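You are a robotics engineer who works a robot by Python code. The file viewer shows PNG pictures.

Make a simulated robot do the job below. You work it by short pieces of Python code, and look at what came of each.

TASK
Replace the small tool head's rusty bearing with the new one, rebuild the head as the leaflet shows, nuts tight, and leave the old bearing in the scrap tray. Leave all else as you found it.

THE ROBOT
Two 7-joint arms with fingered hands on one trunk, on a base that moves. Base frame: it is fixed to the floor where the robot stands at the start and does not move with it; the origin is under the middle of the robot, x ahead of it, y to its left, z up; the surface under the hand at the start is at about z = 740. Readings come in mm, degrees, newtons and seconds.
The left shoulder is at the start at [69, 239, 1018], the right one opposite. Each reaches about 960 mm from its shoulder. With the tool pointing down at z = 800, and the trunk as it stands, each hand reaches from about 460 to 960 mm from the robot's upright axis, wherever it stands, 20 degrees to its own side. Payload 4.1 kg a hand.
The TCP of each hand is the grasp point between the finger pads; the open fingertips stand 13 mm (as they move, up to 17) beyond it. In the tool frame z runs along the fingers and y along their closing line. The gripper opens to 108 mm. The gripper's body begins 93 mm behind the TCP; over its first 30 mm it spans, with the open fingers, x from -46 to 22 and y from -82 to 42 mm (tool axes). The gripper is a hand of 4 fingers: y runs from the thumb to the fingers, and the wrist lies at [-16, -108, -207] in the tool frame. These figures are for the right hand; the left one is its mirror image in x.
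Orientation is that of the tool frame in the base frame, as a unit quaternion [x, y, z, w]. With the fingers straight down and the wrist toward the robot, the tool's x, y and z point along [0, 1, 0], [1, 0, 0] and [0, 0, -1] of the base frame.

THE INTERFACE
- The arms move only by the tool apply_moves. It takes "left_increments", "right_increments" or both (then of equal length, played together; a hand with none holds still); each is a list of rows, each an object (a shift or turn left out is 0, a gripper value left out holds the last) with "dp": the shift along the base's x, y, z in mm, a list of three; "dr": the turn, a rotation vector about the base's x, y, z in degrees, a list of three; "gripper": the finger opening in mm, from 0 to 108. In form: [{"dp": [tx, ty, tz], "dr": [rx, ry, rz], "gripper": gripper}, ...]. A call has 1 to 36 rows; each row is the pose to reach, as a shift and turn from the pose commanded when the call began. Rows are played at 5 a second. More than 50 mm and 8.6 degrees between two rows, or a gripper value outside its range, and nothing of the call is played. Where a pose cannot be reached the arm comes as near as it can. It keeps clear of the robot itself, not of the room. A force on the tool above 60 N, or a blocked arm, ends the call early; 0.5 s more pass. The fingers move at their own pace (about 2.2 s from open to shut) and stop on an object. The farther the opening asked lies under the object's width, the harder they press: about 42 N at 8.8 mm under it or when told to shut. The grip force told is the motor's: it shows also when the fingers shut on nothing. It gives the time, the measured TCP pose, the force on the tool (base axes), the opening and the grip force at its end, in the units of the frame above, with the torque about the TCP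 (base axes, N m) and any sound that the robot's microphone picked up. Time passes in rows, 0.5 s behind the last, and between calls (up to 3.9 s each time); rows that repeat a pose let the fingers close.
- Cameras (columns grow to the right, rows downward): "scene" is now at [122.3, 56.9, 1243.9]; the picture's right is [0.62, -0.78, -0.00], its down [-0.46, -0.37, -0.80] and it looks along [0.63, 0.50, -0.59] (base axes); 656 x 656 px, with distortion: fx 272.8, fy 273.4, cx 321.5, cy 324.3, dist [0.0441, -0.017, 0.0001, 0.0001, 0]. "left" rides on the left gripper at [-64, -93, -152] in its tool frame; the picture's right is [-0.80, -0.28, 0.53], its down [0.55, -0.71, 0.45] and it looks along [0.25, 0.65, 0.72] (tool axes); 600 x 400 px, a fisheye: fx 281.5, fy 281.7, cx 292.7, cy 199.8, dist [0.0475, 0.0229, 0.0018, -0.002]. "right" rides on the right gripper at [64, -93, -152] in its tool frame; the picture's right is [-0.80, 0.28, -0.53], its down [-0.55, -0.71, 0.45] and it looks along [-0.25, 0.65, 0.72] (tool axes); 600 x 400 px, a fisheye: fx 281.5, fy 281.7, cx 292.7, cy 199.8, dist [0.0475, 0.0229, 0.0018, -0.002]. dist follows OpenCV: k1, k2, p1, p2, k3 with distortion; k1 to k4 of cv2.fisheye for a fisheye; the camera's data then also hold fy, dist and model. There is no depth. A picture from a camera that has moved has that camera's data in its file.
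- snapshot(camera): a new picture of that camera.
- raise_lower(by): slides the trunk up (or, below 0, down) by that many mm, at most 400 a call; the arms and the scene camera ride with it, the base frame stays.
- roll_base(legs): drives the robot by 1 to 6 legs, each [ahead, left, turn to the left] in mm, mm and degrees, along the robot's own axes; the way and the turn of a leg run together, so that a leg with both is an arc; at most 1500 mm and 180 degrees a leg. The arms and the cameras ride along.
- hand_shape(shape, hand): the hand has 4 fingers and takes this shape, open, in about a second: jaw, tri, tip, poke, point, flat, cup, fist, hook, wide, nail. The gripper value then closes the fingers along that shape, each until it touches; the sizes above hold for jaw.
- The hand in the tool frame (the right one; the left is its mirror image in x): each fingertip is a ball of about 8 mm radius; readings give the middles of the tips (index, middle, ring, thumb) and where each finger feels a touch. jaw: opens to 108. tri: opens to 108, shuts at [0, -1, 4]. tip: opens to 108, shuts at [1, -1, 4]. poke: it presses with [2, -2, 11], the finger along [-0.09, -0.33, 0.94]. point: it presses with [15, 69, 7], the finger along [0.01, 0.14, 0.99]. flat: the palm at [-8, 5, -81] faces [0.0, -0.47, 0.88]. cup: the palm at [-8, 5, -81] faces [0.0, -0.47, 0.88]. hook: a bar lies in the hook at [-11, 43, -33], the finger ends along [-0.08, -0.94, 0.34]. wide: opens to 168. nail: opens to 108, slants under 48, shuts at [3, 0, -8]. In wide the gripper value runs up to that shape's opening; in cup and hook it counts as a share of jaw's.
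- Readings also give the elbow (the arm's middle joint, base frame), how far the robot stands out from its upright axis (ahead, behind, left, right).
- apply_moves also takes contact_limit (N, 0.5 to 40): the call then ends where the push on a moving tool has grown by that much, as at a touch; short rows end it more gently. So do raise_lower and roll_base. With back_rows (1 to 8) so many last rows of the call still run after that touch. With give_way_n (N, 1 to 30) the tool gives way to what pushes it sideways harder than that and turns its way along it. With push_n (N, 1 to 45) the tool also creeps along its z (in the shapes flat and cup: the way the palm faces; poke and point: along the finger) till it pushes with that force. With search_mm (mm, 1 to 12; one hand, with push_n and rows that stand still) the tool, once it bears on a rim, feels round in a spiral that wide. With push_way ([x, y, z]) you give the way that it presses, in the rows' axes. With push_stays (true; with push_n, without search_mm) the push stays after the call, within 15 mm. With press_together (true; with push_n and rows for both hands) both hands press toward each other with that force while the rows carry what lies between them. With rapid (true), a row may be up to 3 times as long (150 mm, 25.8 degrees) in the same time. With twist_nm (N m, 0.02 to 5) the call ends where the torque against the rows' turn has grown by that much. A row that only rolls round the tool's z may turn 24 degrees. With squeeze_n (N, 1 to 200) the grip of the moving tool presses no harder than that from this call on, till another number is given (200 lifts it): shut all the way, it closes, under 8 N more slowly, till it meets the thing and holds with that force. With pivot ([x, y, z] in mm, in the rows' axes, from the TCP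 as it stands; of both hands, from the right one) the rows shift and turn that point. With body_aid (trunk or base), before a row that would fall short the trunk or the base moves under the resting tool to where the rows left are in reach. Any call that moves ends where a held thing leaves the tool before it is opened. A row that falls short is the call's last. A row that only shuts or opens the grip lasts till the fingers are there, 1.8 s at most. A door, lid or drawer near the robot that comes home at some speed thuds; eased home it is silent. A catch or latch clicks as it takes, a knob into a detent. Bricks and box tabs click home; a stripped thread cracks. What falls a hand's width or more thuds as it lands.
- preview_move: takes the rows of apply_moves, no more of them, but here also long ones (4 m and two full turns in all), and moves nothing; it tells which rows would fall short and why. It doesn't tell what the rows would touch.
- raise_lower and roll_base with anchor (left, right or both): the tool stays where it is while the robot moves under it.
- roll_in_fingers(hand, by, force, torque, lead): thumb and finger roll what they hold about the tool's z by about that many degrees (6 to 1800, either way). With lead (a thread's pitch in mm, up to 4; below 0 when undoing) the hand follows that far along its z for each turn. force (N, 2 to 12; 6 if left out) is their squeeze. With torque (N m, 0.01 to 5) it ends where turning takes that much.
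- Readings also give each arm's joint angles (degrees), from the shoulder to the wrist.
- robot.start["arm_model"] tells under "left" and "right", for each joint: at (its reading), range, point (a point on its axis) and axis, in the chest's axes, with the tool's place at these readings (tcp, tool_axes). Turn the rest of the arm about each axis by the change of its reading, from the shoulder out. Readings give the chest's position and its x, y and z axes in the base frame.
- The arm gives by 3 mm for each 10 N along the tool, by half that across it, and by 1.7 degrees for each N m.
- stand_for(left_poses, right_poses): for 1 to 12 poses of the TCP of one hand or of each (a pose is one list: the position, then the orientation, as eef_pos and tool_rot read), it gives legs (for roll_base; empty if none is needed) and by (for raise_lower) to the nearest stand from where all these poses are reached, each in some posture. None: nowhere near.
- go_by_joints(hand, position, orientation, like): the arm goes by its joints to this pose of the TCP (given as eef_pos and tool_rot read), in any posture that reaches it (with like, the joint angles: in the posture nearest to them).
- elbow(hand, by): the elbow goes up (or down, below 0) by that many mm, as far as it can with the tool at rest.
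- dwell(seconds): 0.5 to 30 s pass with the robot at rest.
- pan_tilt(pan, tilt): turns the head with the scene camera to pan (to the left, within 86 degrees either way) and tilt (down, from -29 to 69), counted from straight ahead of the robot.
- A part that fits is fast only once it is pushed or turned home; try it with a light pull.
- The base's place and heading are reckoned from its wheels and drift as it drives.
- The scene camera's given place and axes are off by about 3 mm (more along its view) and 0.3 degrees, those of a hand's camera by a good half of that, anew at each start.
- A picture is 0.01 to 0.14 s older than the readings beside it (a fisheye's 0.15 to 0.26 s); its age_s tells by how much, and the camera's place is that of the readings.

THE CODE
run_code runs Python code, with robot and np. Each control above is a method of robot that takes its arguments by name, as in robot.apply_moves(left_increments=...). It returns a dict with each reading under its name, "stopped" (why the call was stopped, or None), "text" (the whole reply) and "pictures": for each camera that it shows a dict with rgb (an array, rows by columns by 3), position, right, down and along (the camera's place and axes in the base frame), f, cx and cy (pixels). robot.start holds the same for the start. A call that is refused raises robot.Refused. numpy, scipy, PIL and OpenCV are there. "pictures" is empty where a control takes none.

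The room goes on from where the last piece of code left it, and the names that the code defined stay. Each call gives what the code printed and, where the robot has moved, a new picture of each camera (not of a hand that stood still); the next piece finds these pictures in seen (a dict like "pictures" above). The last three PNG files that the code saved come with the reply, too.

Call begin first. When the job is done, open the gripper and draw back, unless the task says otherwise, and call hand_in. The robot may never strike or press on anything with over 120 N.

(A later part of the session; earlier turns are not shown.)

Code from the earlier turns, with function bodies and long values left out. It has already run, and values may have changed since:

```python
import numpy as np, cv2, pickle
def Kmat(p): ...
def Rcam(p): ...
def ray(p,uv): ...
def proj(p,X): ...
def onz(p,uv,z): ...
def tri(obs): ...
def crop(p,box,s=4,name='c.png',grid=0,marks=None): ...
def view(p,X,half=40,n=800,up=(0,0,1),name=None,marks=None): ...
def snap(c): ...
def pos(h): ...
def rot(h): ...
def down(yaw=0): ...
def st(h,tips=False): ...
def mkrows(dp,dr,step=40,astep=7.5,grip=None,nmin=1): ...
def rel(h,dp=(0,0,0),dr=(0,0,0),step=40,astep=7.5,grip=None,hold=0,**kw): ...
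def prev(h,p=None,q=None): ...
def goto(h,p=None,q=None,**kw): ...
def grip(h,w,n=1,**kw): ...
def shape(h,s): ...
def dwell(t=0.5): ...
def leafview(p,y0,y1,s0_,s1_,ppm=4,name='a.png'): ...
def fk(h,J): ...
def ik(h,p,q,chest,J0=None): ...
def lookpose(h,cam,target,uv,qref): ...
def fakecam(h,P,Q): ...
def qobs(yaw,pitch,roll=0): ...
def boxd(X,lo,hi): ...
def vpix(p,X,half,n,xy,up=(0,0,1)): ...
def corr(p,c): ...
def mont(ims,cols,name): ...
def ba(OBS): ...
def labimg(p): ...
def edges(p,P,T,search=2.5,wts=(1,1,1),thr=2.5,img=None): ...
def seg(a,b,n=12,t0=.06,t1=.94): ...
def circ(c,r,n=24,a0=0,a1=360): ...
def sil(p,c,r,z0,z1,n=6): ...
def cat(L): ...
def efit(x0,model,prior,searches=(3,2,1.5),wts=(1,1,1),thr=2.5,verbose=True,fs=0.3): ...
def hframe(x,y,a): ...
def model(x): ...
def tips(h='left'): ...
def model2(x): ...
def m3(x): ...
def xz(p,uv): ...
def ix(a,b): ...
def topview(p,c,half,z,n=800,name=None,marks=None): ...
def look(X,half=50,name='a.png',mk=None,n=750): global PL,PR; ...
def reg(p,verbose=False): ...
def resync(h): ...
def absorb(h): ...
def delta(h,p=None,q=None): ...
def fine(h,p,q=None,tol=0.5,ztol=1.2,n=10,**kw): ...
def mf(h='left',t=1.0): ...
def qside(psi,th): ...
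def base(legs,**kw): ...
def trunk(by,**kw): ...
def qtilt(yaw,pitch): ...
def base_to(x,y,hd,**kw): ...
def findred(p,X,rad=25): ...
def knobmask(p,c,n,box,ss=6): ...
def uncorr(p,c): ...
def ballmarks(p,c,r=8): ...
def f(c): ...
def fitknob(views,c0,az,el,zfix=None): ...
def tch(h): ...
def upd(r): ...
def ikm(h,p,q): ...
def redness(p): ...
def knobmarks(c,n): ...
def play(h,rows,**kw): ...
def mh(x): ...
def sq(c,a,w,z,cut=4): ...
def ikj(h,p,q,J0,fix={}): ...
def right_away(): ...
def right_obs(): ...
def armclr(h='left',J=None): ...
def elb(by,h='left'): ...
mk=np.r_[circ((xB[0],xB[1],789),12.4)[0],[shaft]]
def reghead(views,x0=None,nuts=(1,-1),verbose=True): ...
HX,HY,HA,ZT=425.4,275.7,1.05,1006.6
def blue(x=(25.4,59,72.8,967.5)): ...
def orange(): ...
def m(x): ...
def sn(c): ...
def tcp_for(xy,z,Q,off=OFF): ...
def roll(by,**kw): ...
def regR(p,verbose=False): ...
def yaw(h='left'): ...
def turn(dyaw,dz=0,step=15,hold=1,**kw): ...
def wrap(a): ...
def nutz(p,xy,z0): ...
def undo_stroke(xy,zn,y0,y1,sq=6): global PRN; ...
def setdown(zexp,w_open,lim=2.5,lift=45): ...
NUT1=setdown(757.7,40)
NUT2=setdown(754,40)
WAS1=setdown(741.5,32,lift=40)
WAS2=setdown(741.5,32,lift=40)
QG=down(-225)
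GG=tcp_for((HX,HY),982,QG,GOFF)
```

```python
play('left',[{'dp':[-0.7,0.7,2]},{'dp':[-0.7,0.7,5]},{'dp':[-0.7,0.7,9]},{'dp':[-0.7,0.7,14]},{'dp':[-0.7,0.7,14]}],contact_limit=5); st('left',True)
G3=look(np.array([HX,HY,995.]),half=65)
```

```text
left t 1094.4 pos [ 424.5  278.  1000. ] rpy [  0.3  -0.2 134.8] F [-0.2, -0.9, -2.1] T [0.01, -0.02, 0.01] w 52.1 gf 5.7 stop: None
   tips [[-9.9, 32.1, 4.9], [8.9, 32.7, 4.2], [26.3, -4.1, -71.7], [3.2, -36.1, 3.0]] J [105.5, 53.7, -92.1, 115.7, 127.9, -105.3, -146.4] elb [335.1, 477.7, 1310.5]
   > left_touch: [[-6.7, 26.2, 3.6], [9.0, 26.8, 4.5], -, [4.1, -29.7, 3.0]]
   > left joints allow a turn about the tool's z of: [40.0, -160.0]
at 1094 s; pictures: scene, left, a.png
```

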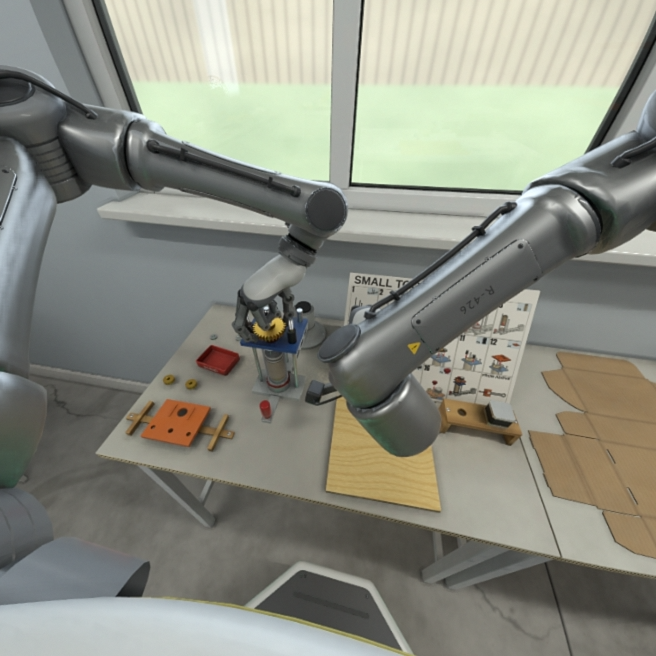

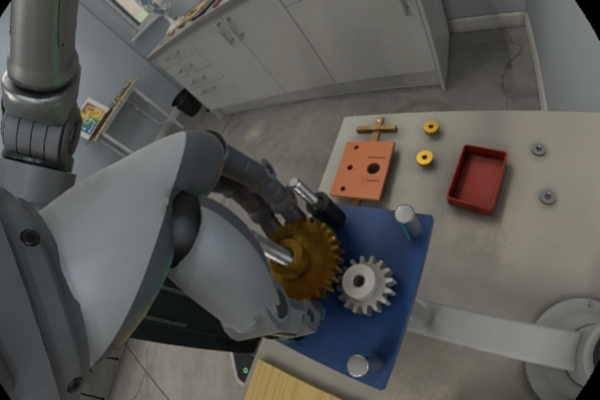

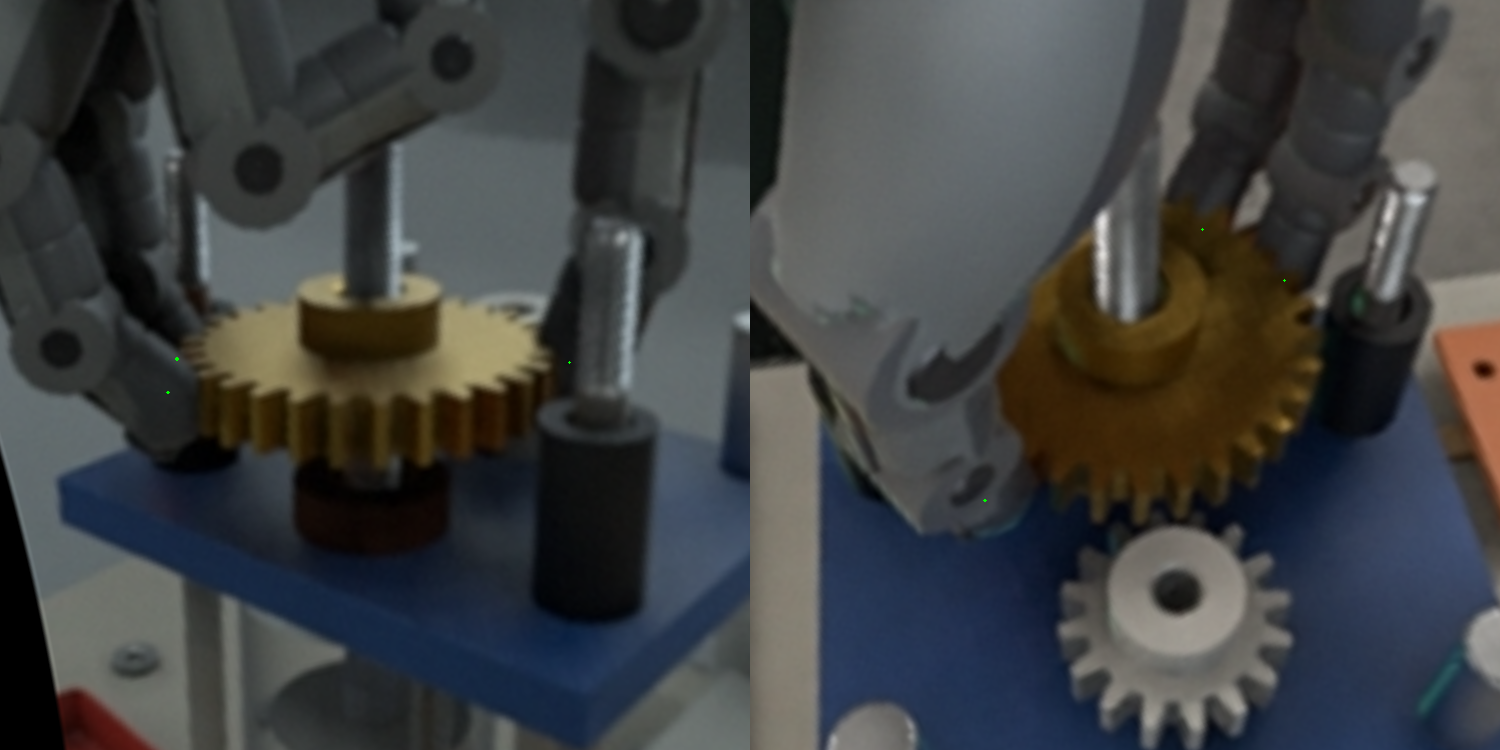

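```python
GEAR_UP14=(pos('left').copy(),rot('left'))
play('left',[{'dp':[0,-0.3,z]} for z in [5,12,20,28,36,44,52,60,66,66]],contact_limit=4); st('left',True)
G4=look(np.array([HX,HY,1020.]),half=75)
```

```text
left t 1097.8 pos [ 425.3  276.3 1064.7] rpy [  0.3  -0.2 134.8] F [0.1, 0.1, -2.3] T [0.0, 0.04, 0.01] w 51.8 gf 6.5 stop: None
   tips [[-9.9, 32.1, 4.9], [8.9, 32.7, 4.2], [26.3, -4.1, -71.7], [3.2, -36.1, 3.0]] J [110.8, 55.3, -89.3, 113.0, 133.9, -111.0, -147.3] elb [320.3, 481.2, 1343.7]
   > left_touch: [[-7.3, 27.3, 4.2], [9.6, 27.8, 3.6], -, [4.0, -29.4, 2.9]]
   > left joints allow a turn about the tool's z of: [30.0, -170.0]
at 1098 s; pictures: scene, left, a.png
```

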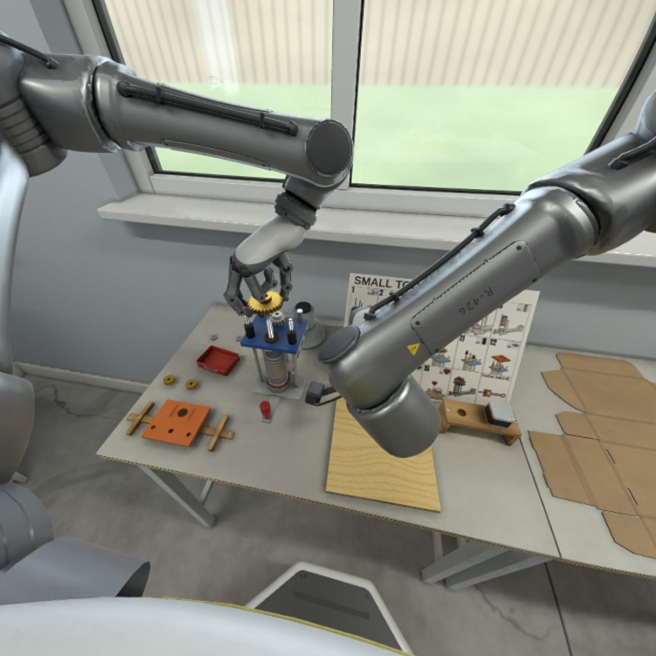

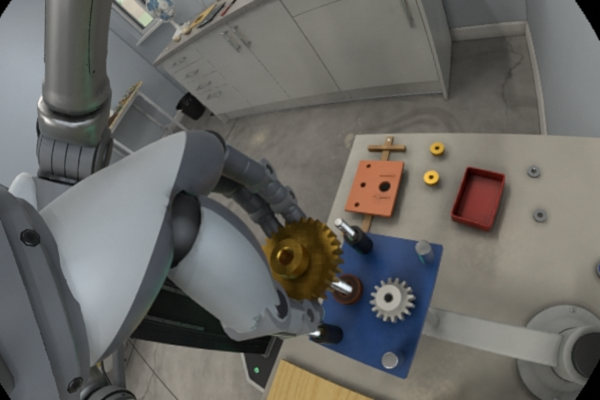

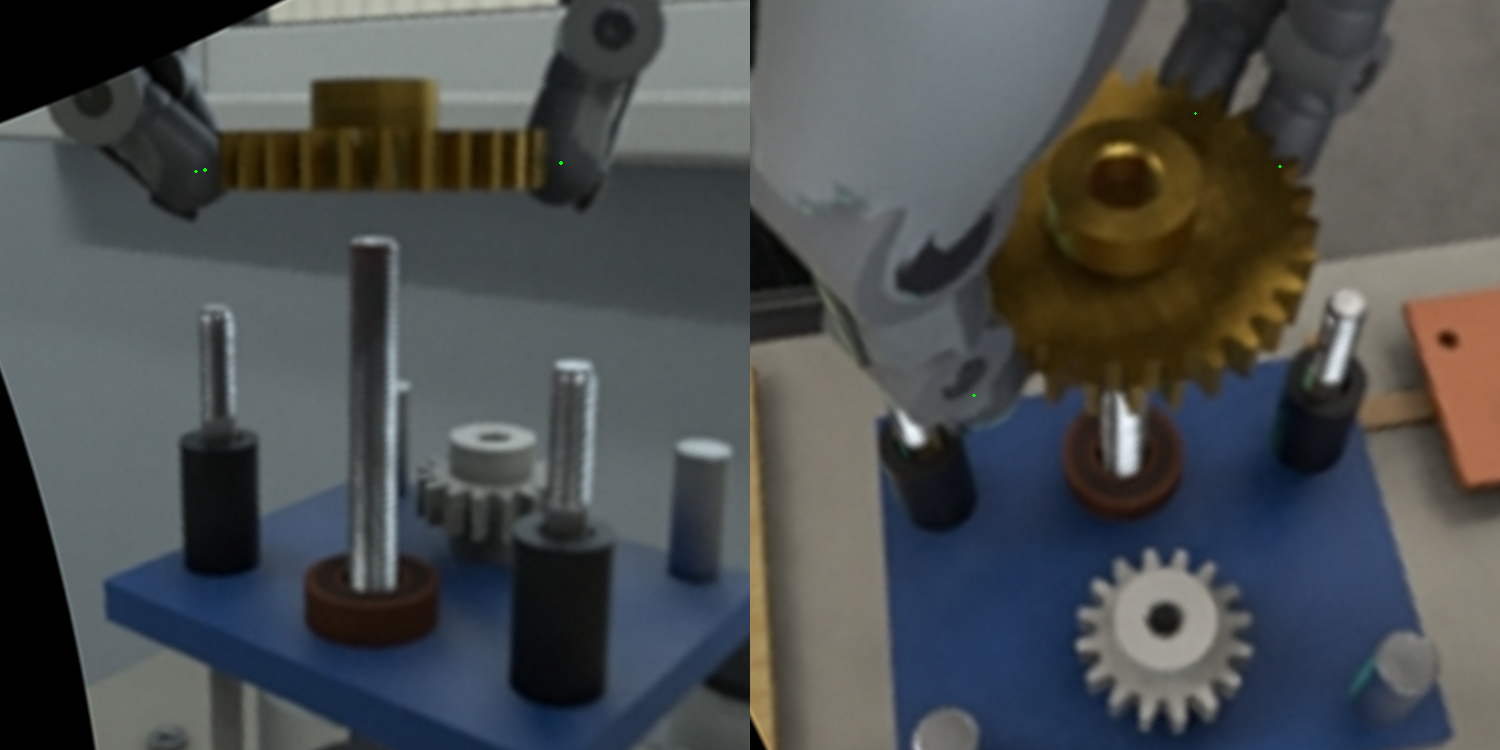

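```python
print(WAS1,WAS2,NUT1,NUT2)
for yw in [-70,-100,-135]:
    print(yw); r=prev('left',np.array([601,561,760.]),down(yw))
```

```text
(array([600.4, 561.7, 741.2]), Rotation.from_matrix(array([[ 0.9,  0.3, -0. ],
                            [ 0.3, -0.9, -0. ],
                            [-0. , -0. , -1. ]]))) (array([615.9, 481.5, 743.5]), Rotation.from_matrix(array([[ 0.9,  0.3,  0. ],
                            [ 0.3, -0.9,  0. ],
                            [ 0. ,  0. , -1. ]]))) (array([419.8, 589.1, 753.8]), Rotation.from_matrix(array([[ 0.9,  0.3,  0. ],
                            [ 0.3, -0.9,  0. ],
                            [ 0. , -0. , -1. ]]))) (array([419.5, 524.9, 753.6]), Rotation.from_matrix(array([[ 0.9,  0.3, -0. ],
                            [ 0.3, -0.9,  0. ],
                            [-0. , -0. , -1. ]])))
-70
-100
-135
at 1098 s; pictures: scene
```

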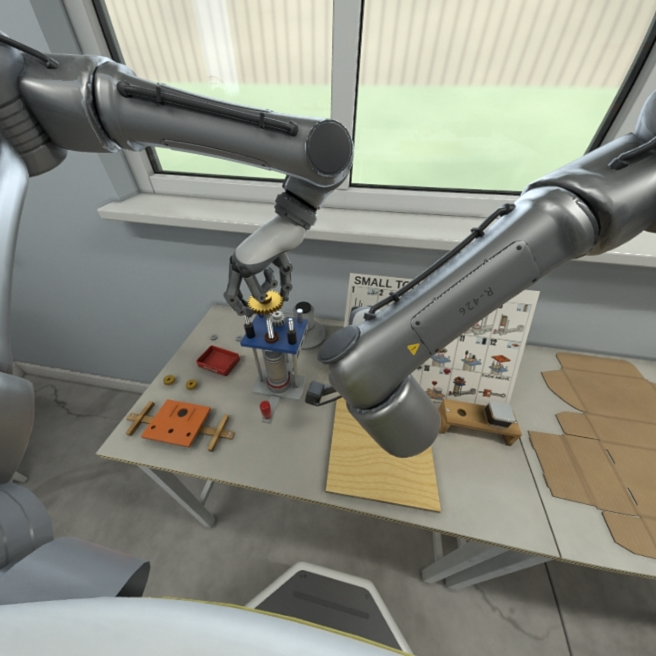

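```python
for yw in [-70,-100,-135]:
    r=prev('left',np.array([601,561,760.]),down(yw)); print(yw, r if not isinstance(r,dict) else r.get('text'))
import dis
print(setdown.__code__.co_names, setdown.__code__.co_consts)
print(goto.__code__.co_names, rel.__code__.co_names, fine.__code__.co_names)
```

```text
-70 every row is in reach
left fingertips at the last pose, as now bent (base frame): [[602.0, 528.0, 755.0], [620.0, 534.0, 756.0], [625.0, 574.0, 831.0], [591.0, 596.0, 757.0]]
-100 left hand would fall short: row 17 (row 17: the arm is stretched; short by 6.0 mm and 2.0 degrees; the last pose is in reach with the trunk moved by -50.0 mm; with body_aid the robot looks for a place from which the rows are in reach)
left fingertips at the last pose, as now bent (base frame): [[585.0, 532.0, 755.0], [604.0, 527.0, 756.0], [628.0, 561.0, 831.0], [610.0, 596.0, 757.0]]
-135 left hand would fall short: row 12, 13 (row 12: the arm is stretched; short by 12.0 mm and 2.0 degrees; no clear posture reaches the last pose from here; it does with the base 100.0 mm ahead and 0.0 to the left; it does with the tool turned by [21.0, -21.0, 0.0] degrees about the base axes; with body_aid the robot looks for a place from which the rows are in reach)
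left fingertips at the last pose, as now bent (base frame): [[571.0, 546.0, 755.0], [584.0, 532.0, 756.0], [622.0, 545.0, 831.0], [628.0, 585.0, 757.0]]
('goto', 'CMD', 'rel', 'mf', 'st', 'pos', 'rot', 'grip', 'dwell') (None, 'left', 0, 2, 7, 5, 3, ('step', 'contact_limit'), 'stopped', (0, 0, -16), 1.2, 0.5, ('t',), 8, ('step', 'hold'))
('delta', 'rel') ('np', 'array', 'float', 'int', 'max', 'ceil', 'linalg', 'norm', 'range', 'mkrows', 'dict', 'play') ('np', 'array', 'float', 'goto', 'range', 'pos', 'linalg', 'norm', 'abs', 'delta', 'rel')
at 1098 s; pictures: scene
```

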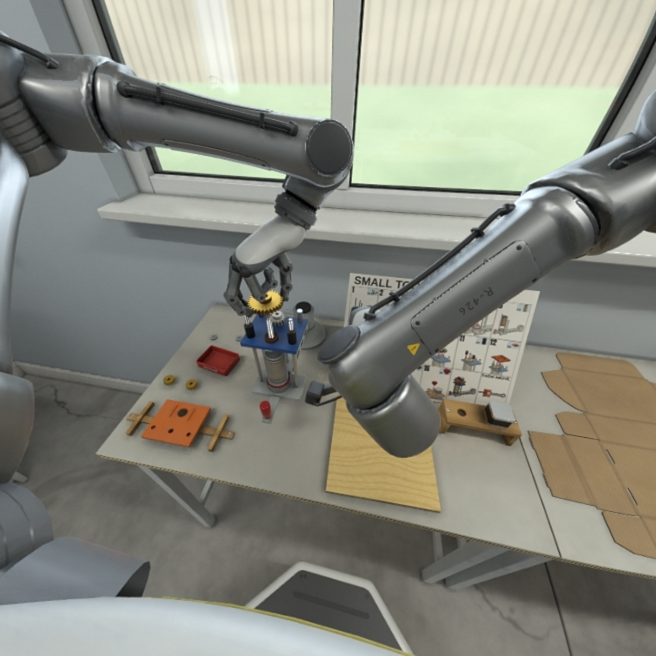

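```python
GEAR_OFFROD=(pos('left').copy(),rot('left'))
goto('left',np.array([425,276,1085.]),QG); 
goto('left',np.array([470,440,1085.]),down(-150)); st('left'); print(tch('left'))
goto('left',np.array([550,530,960.]),down(-70)); st('left'); print(tch('left'),armclr())
goto('left',np.array([601,561,800.]),down(-70)); st('left',True)
pL=sn('left')
topview(pL,(601,561),70,744,name='a.png',marks=[(601,561,744)])
```

```text
left t 1101.5 pos [ 470.8  441.6 1084.7] rpy [  -0.1    0.2 -150.1] F [0.8, -0.8, -3.1] T [0.0, -0.01, -0.01] w 51.9 gf 5.7 stop: None
   > left_touch: [[-7.3, 26.2, 3.9], [8.2, 27.0, 3.6], -, [4.2, -29.9, 3.0]]
   > left joints allow a turn about the tool's z of: [70.0, -290.0]
[[-7.3, 26.2, 3.9], [8.2, 27.0, 3.6], [4.2, -29.9, 3.0]]
left t 1104.2 pos [551.9 530.5 960. ] rpy [ -0.2   0.  -69.6] F [0.4, 0.5, -2.6] T [0.0, -0.01, 0.0] w 51.9 gf 5.7 stop: None
   > left_touch: [[-7.9, 26.9, 4.0], [8.4, 27.3, 3.7], -, [4.2, -29.2, 2.8]]
   > left joints allow a turn about the tool's z of: [130.0, -40.0]
[[-7.9, 26.9, 4.0], [8.4, 27.3, 3.7], [4.2, -29.2, 2.8]] 284
left t 1105.9 pos [603.  559.6 802. ] rpy [  0.    0.1 -69.6] F [-0.4, -0.5, -2.7] T [-0.01, -0.01, -0.02] w 51.4 gf 6.6 stop: None
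   tips [[-10.3, 31.9, 5.1], [8.9, 32.7, 4.2], [26.3, -4.1, -71.7], [3.2, -36.1, 3.0]] J [72.7, 69.1, -89.9, 61.2, 144.0, -60.0, -82.4] elb [271.4, 607.4, 1150.0]
   > left_touch: [[-7.3, 27.4, 4.4], [8.8, 26.8, 3.8], -, [3.8, -30.2, 2.8]]
   > left joints allow a turn about the tool's z of: [30.0, -50.0]
at 1106 s; pictures: scene, left, a.png
```

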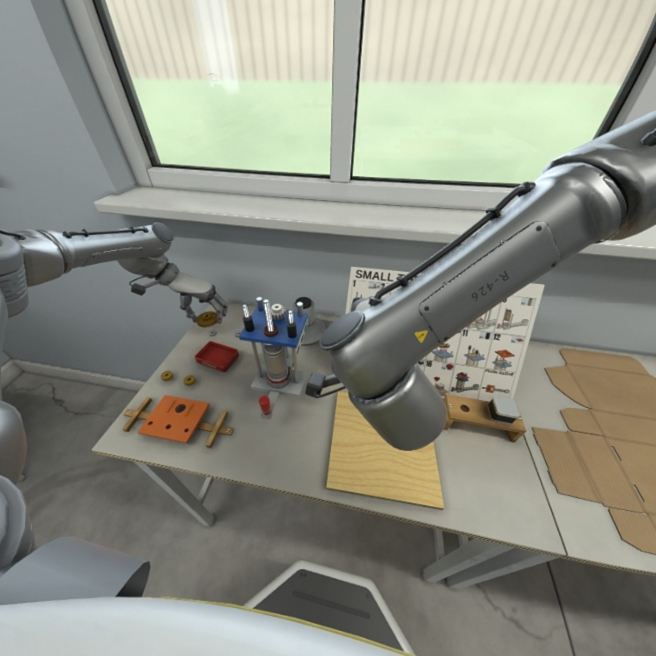

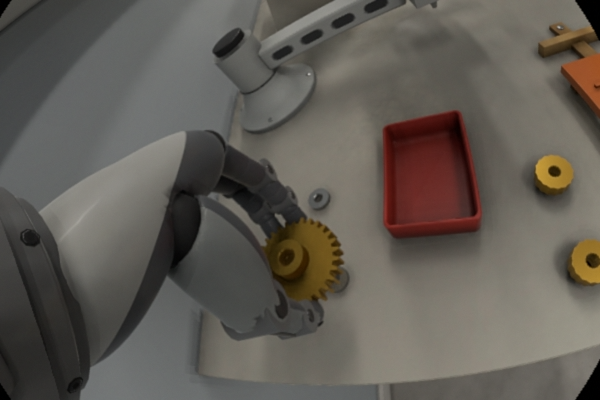

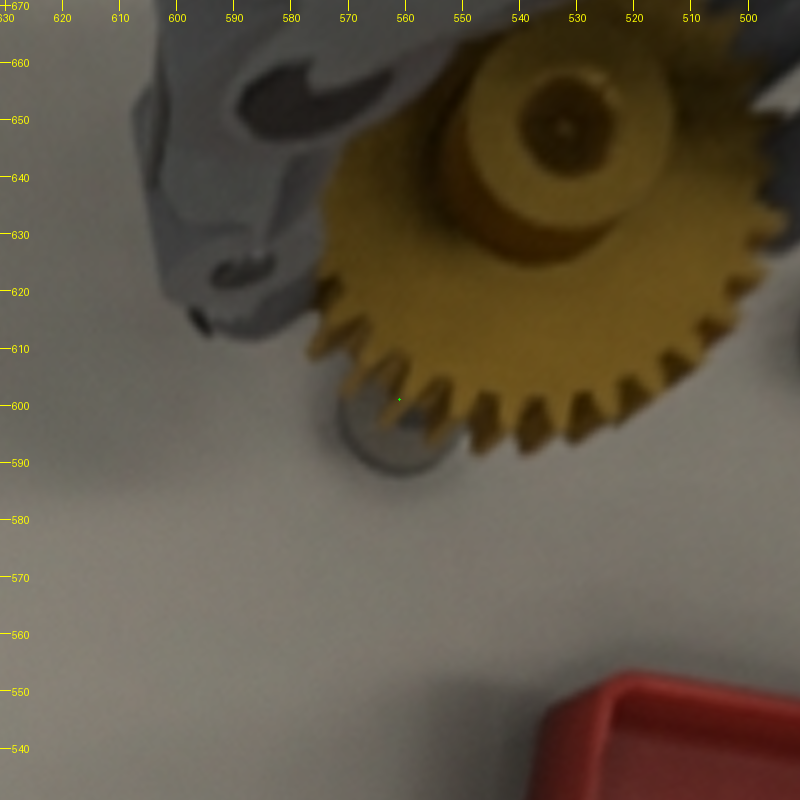

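```python
QT=down(-70)
fine('left',np.array([600,559.7,762.]),QT); st('left'); print(mf())
r=rel('left',(0,0,-14),step=1.2,contact_limit=2.5); st('left',True); print(mf())
GP_before=sn('left')
GEAR_P=(pos('left').copy(),rot('left'))
```

```text
left t 1110.4 pos [600.1 559.5 762.7] rpy [ -0.1   0.  -70.2] F [-0.7, -0.2, -2.1] T [0.03, -0.01, -0.01] w 52.0 gf 5.9 stop: None
   > left_touch: [[-7.0, 26.8, 3.7], [8.9, 26.7, 3.9], -, [3.8, -30.0, 2.8]]
   > left joints allow a turn about the tool's z of: [30.0, -50.0]
[ 0.1 -0.1 -2.5]
left t 1114.1 pos [600.1 560.3 753.7] rpy [ -0.1   0.  -70.2] F [-0.8, 0.3, -0.5] T [-0.04, 0.04, 0.01] w 51.6 gf 6.2 stop: stopped in row 11 (left hand): the force on the tool changed by as much as was asked; the commanded pose now lies on the row's line, as far along as the tool got
   tips [[-9.9, 32.7, 4.2], [8.9, 32.7, 4.2], [26.3, -4.1, -71.7], [4.4, -36.2, 3.7]] J [64.9, 65.4, -82.8, 57.5, 140.0, -59.7, -84.5] elb [272.8, 602.3, 1113.9]
   > left_touch: [[-8.3, 26.1, 5.3], [9.9, 27.5, 5.2], -, [3.7, -30.2, 3.0]]
   > left joints allow a turn about the tool's z of: [20.0, -50.0]
   > stopped in row 11 (left hand): the force on the tool changed by as much as was asked; the commanded pose now lies on the row's line, as far along as the tool got
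[-0.2  0.6 -0.6]
at 1115 s; pictures: scene, left
```

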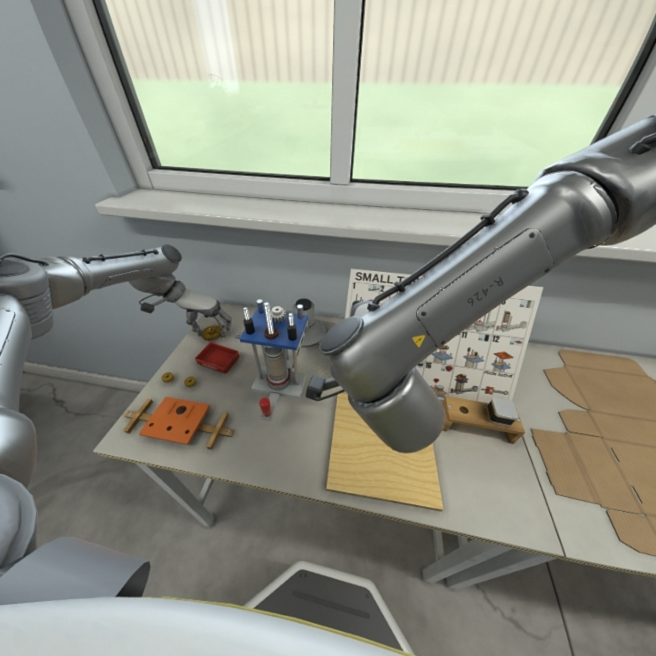

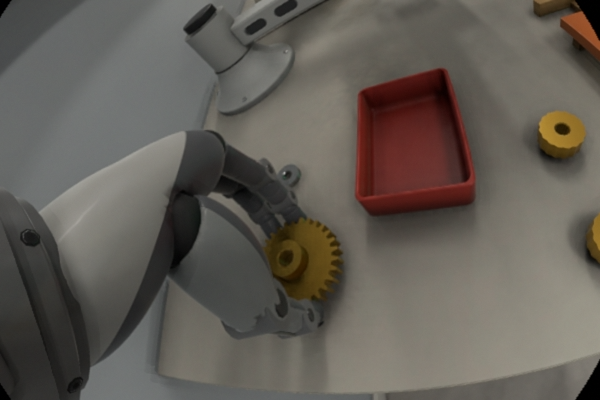

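```python
grip('left',76,n=4); st('left',True); print(mf())
GP_open=sn('left')
rel('left',(0,0,50),step=10); st('left')
pL=sn('left'); GP_up=pL
a=topview(GP_before,(600,561),45,755.5,n=500,marks=[(600,561,755.5)]); b=topview(GP_open,(600,561),45,755.5,n=500,marks=[(600,561,755.5)]); c=topview(pL,(600,561),45,755.5,n=500,marks=[(600,561,755.5)])
mont([a,b,c],3,'a.png')
```

```text
left t 1117.7 pos [598.3 559.4 752.6] rpy [ -0.   -0.1 -70.3] F [0.5, -0.8, 0.9] T [-0.05, -0.06, -0.01] w 78.4 gf 0.2 stop: None
   tips [[-9.0, 44.7, 4.1], [8.9, 44.9, 4.2], [26.9, -6.8, -60.8], [5.3, -46.2, 3.2]] J [64.8, 65.5, -82.7, 57.5, 140.0, -59.6, -84.6] elb [272.8, 602.3, 1113.9]
   > left_mean force: [-0.01, 0.11, 0.55]
   > left_touch: [-, [13.8, 44.3, 13.2], -, -]
   > right_mean force: [0.13, -0.02, -0.04]
   > left joints allow a turn about the tool's z of: [20.0, -50.0]
[ 0.  -0.2  2.4]
left t 1120.2 pos [598.9 561.1 802.2] rpy [ -0.1   0.  -70.3] F [0.1, -0.5, 0.5] T [0.0, -0.03, 0.03] w 78.9 gf 0.2 stop: None
   > left joints allow a turn about the tool's z of: [30.0, -40.0]
at 1120 s; pictures: scene, left, a.png
```

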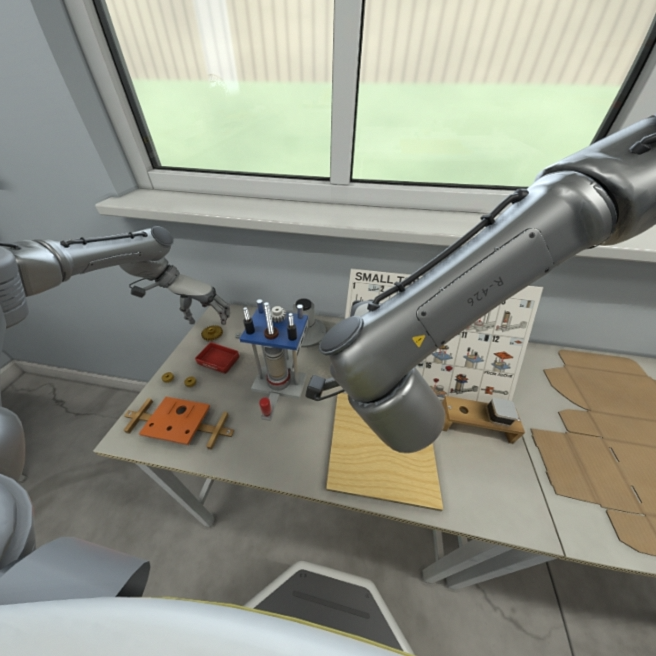

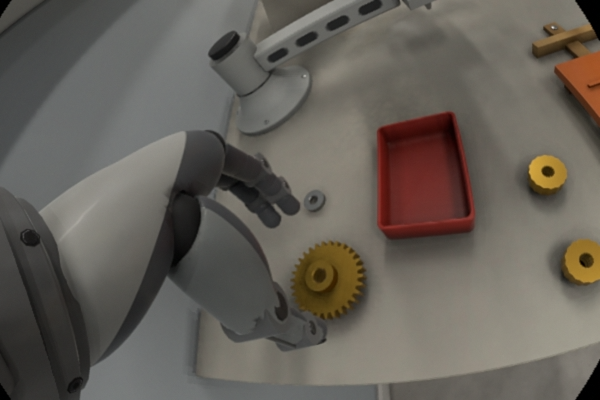

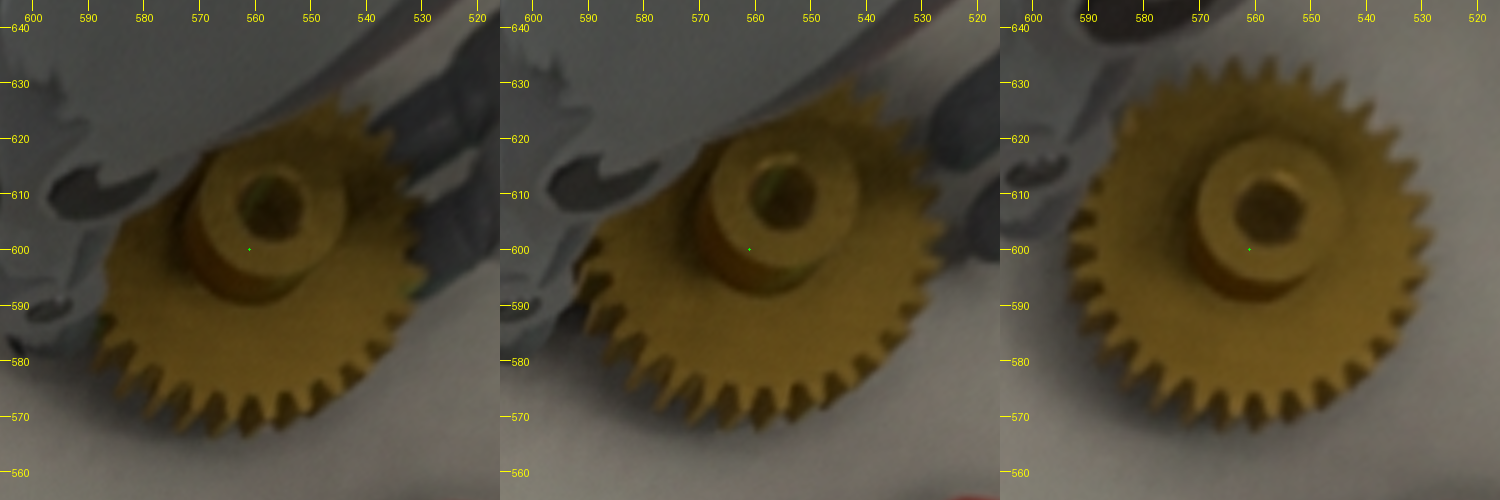

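```python
GEAR_PARK=np.array([601.5,559.5])
print(type(G4),len(G4))
pR4,pL4=G4
def ring(c,r,z,n=36): return [np.array([c[0]+r*np.cos(a),c[1]+r*np.sin(a),z]) for a in np.linspace(0,2*np.pi,n,endpoint=False)]
c=(HX,HY)
mk=ring(c,14,967.3)+ring(c,14,976.3)+ring(c,4.8,1042,12)
a=view(pR4,np.array([HX,HY,972.]),half=24,n=750,marks=mk)
b=view(pL4,np.array([HX,HY,972.]),half=24,n=750,marks=mk)
mont([a,b],2,'a.png')
print(pR4['position'],pL4['position'])
```

```text
Traceback (most recent call last):
  File "code115", line 2, in <module>
    print(type(G4),len(G4))
                   ~~~^^^^
TypeError: object of type 'NoneType' has no len()
at 1120 s; pictures: none, as the robot has not moved
```

```python
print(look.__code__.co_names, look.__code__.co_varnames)
def ring(c,r,z,n=36): return [np.array([c[0]+r*np.cos(a),c[1]+r*np.sin(a),z]) for a in np.linspace(0,2*np.pi,n,endpoint=False)]
pR4=sn('right'); r_=regR(pR4,True); print(type(r_))
if isinstance(r_,dict): pR4=r_
c=(HX,HY)
mk=ring(c,14,967.3)+ring(c,14,976.3)+ring(c,4.8,1042,12)
a=view(pR4,np.array([HX,HY,972.]),half=24,n=750,marks=mk)
b=view(pR4,np.array([HX,HY,1000.]),half=60,n=750,marks=mk)
mont([a,b],2,'a.png')
print(pR4['position'])
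```

```text
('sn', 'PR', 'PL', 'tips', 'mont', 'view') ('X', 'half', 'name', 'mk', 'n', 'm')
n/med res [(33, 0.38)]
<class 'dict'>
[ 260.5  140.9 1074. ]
at 1120 s; pictures: a.png
```

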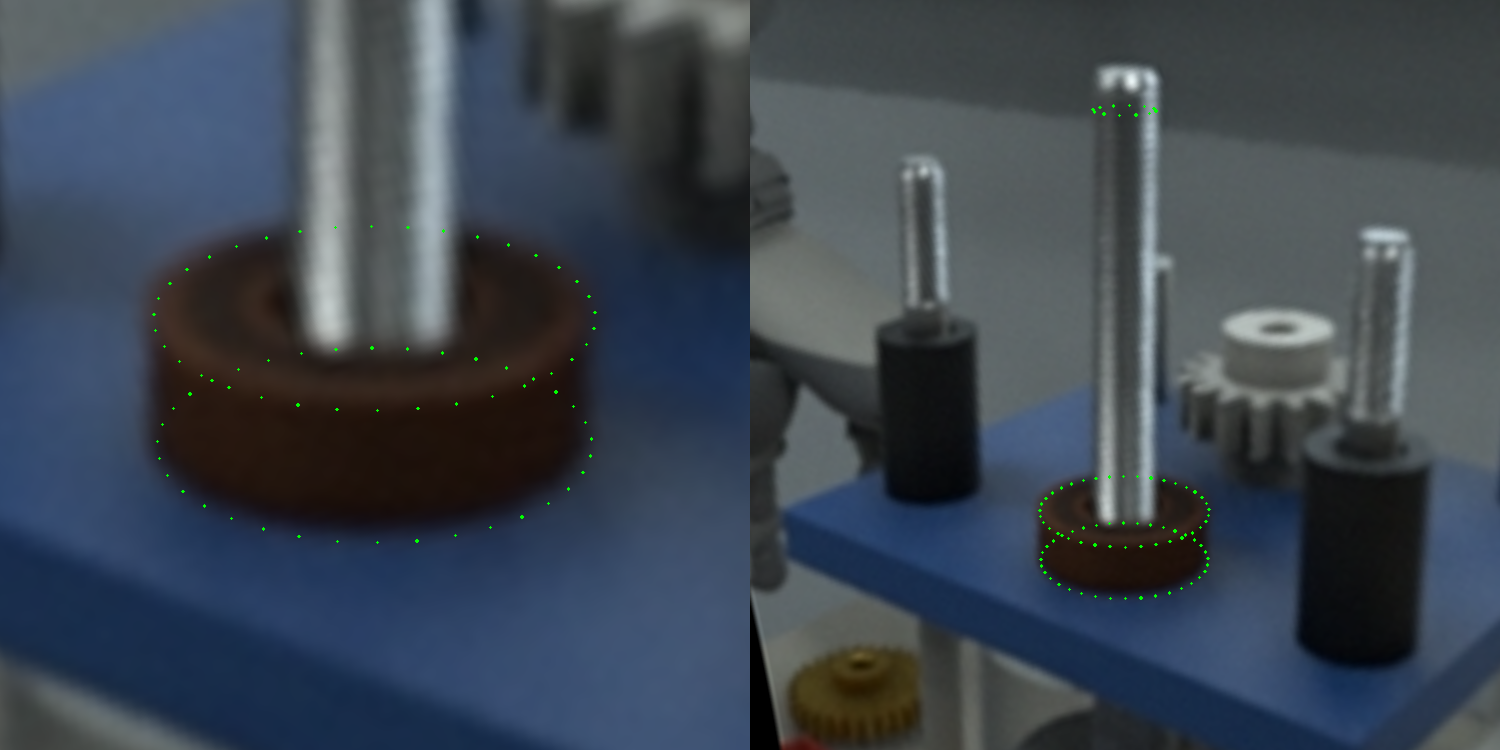

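```python
from scipy.spatial.transform import Rotation as Rr
def tilt(yw,th):
    return down(yw)*Rr.from_rotvec([0,-np.radians(th),0])
Qb=tilt(-225,13)
print('up in tool',Qb.inv().apply([0,0,1]))
if Qb.inv().apply([0,0,1])[0]>0:
    def tilt(yw,th):
        return down(yw)*Rr.from_rotvec([0,np.radians(th),0])
    Qb=tilt(-225,13); print('up in tool',Qb.inv().apply([0,0,1]))
BOFF=np.array([-1.2,0,1.0])   # nail tips
print(tcp_for((HX,HY),967.3,Qb,BOFF))
goto('left',np.array([550,530,960.]),down(-70))
shape('left','nail'); grip('left',42,n=3)
goto('left',np.array([470,440,1085.]),down(-150)); st('left')
print(prev('left',tcp_for((HX,HY),1065,Qb,BOFF),Qb))
goto('left',tcp_for((HX,HY),1085,Qb,BOFF),Qb)
fine('left',tcp_for((HX,HY),1060,Qb,BOFF),Qb); st('left',True)
print(prev('left',tcp_for((HX,HY),967.3,Qb,BOFF),Qb))
look(np.array([HX,HY,1060.]),half=75)
```

```text
up in tool [-0.2  0.  -1. ]
[424.4 274.7 968. ]
left t 1127.7 pos [ 468.5  441.1 1082.8] rpy [  -0.     0.3 -150.1] F [-0.4, 0.6, 0.5] T [0.01, 0.01, 0.0] w 42.6 gf 0.0 stop: None
   > left joints allow a turn about the tool's z of: [70.0, -290.0]
every row is in reach
left fingertips at the last pose, as now bent (base frame): [[402.0, 295.0, 1072.0], [412.0, 258.0, 1112.0], [401.0, 241.0, 1117.0], [442.0, 252.0, 1073.0]]
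left t 1135.4 pos [ 424.   274.7 1061.1] rpy [-12.9   0.  135.2] F [-0.6, -0.3, 1.1] T [-0.03, -0.02, 0.0] w 42.6 gf 0.1 stop: None
   tips [[-0.6, 28.6, -7.5], [9.5, -4.0, -51.0], [27.0, -7.3, -60.2], [1.3, -29.4, -9.0]] J [120.8, 51.3, -99.9, 117.7, 130.8, -105.7, -141.1] elb [307.0, 440.8, 1378.6]
   > left joints allow a turn about the tool's z of: [40.0, -150.0]
every row is in reach
left fingertips at the last pose, as now bent (base frame): [[403.0, 296.0, 976.0], [413.0, 259.0, 1015.0], [402.0, 242.0, 1020.0], [443.0, 253.0, 976.0]]
at 1135 s; pictures: scene, left, a.png
```

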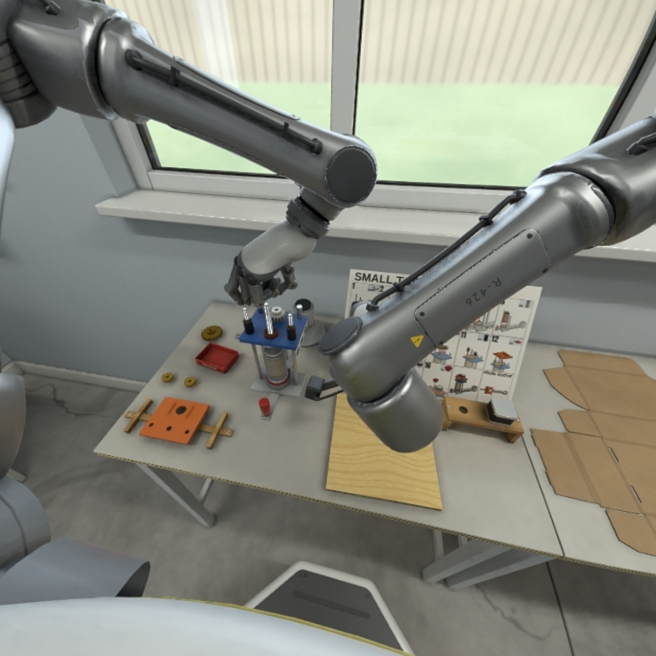

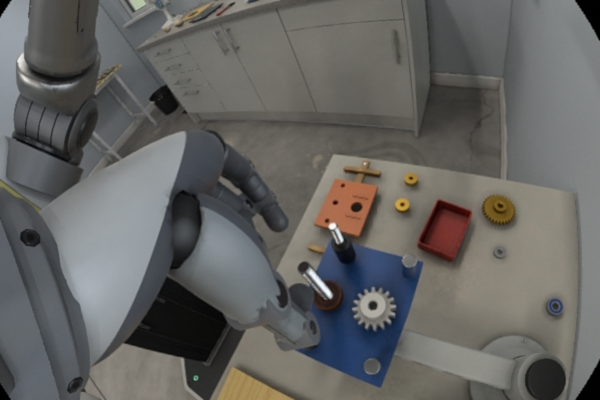

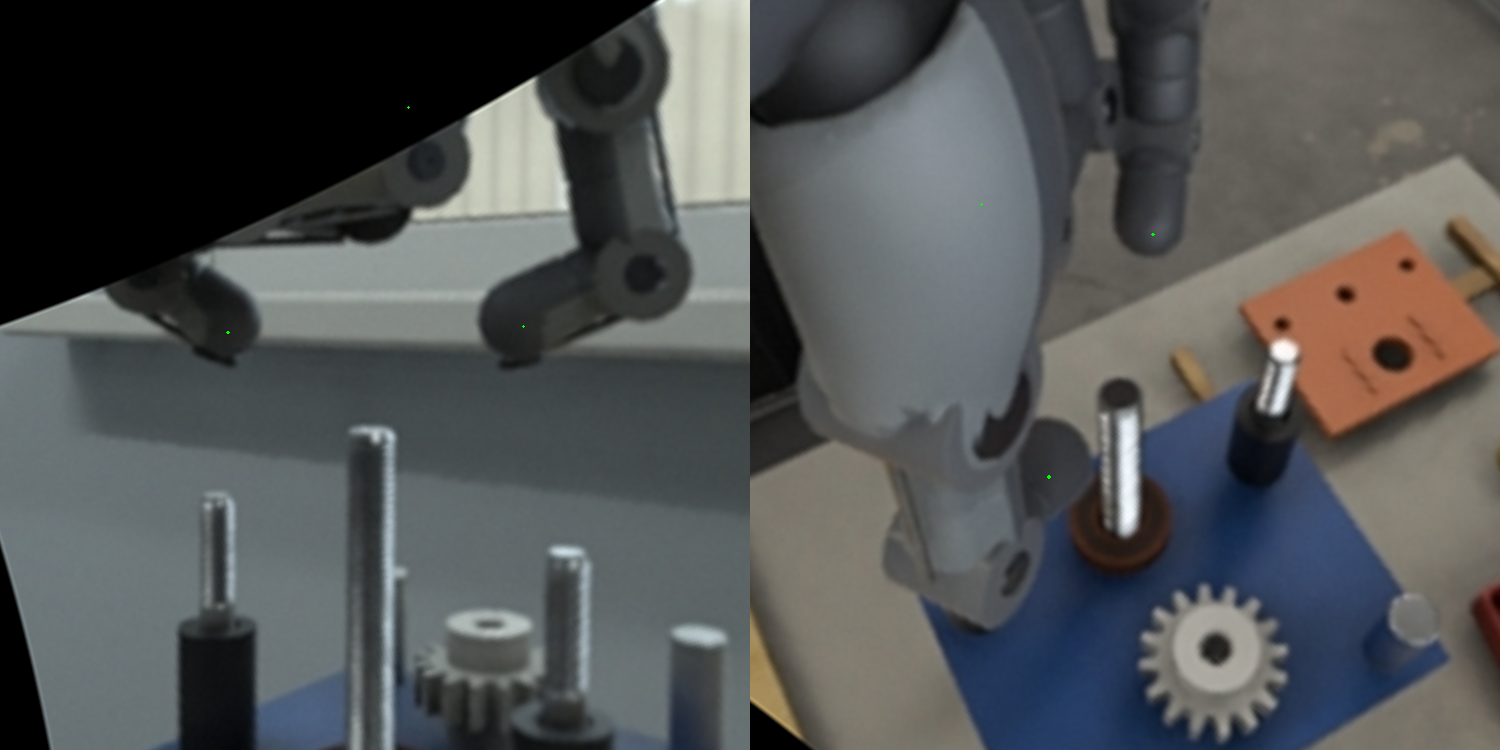

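```python
goto('left',tcp_for((HX,HY),1000,Qb,BOFF),Qb,contact_limit=2.5); st('left',True)
look(np.array([HX,HY,1010.]),half=70)
```

```text
left t 1138.3 pos [ 423.5  276.1 1000.7] rpy [-13.   -0.1 134.7] F [1.3, 0.5, 0.7] T [0.01, 0.0, -0.03] w 42.6 gf 0.1 stop: None
   tips [[-0.6, 28.6, -7.5], [9.5, -4.0, -51.0], [27.0, -7.3, -60.2], [1.3, -29.4, -9.0]] J [115.3, 49.5, -101.8, 120.5, 125.3, -100.8, -138.6] elb [326.5, 438.8, 1348.5]
   > left joints allow a turn about the tool's z of: [50.0, -140.0]
at 1138 s; pictures: scene, left, a.png
```

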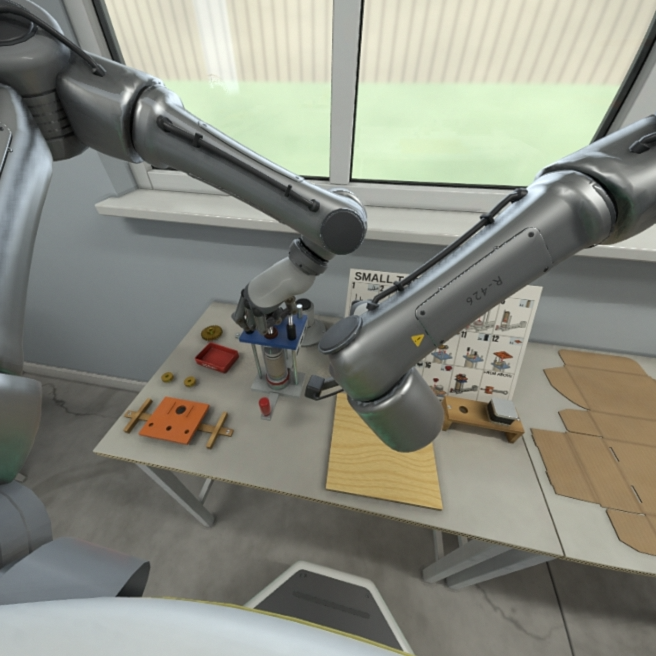

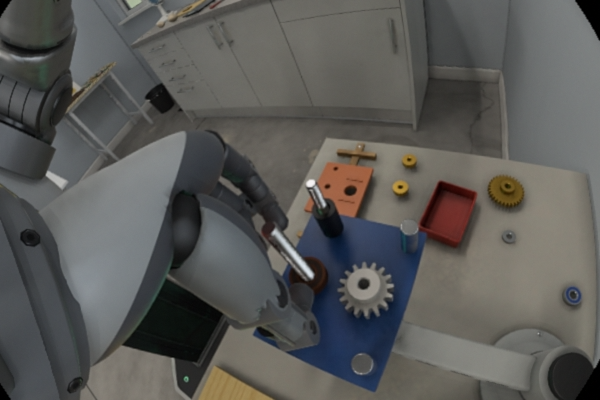

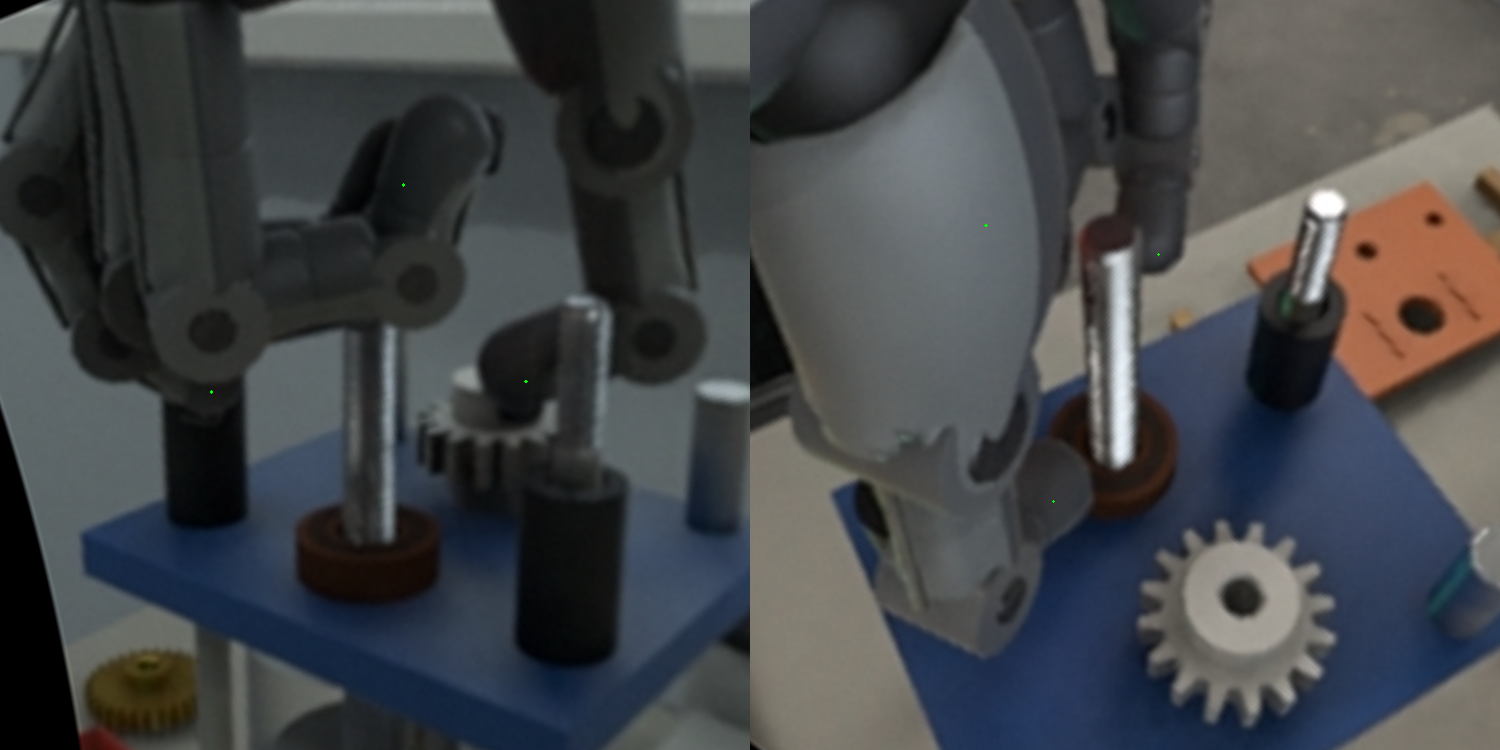

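```python
Qb=tilt(-225,14)
BOFF=np.array([-0.7,-0.4,-8.2])
goto('left',tcp_for((HX,HY),1005,Qb,BOFF),Qb,contact_limit=2.5); st('left')
goto('left',tcp_for((HX,HY),981,Qb,BOFF),Qb,contact_limit=2.5); st('left')
fine('left',tcp_for((HX,HY),981,Qb,BOFF),Qb); st('left',True); print(mf())
look(np.array([HX,HY,990.]),half=60)
```

```text
left t 1138.9 pos [426.4 278.5 998. ] rpy [-13.8  -0.  134.8] F [-0.3, 0.7, 0.1] T [0.0, -0.03, 0.02] w 42.6 gf 0.1 stop: None
   > left joints allow a turn about the tool's z of: [50.0, -140.0]
left t 1140.3 pos [426.1 278.3 973.9] rpy [-13.7  -0.2 134.8] F [0.3, -0.3, -0.5] T [0.0, 0.0, 0.01] w 42.6 gf 0.2 stop: None
   > left joints allow a turn about the tool's z of: [50.0, -140.0]
left t 1143.8 pos [425.6 277.4 973.6] rpy [-14.    0.1 135.4] F [0.4, -1.1, 0.6] T [0.05, 0.01, 0.03] w 42.6 gf 0.1 stop: None
   tips [[-0.6, 28.6, -7.5], [9.5, -4.0, -51.0], [27.0, -7.3, -60.2], [1.3, -29.4, -9.0]] J [113.0, 48.1, -103.6, 121.3, 122.0, -98.1, -136.3] elb [339.6, 435.1, 1336.7]
   > left joints allow a turn about the tool's z of: [50.0, -140.0]
[ 0.1 -0.1  0.1]
at 1145 s; pictures: scene, left, a.png
```

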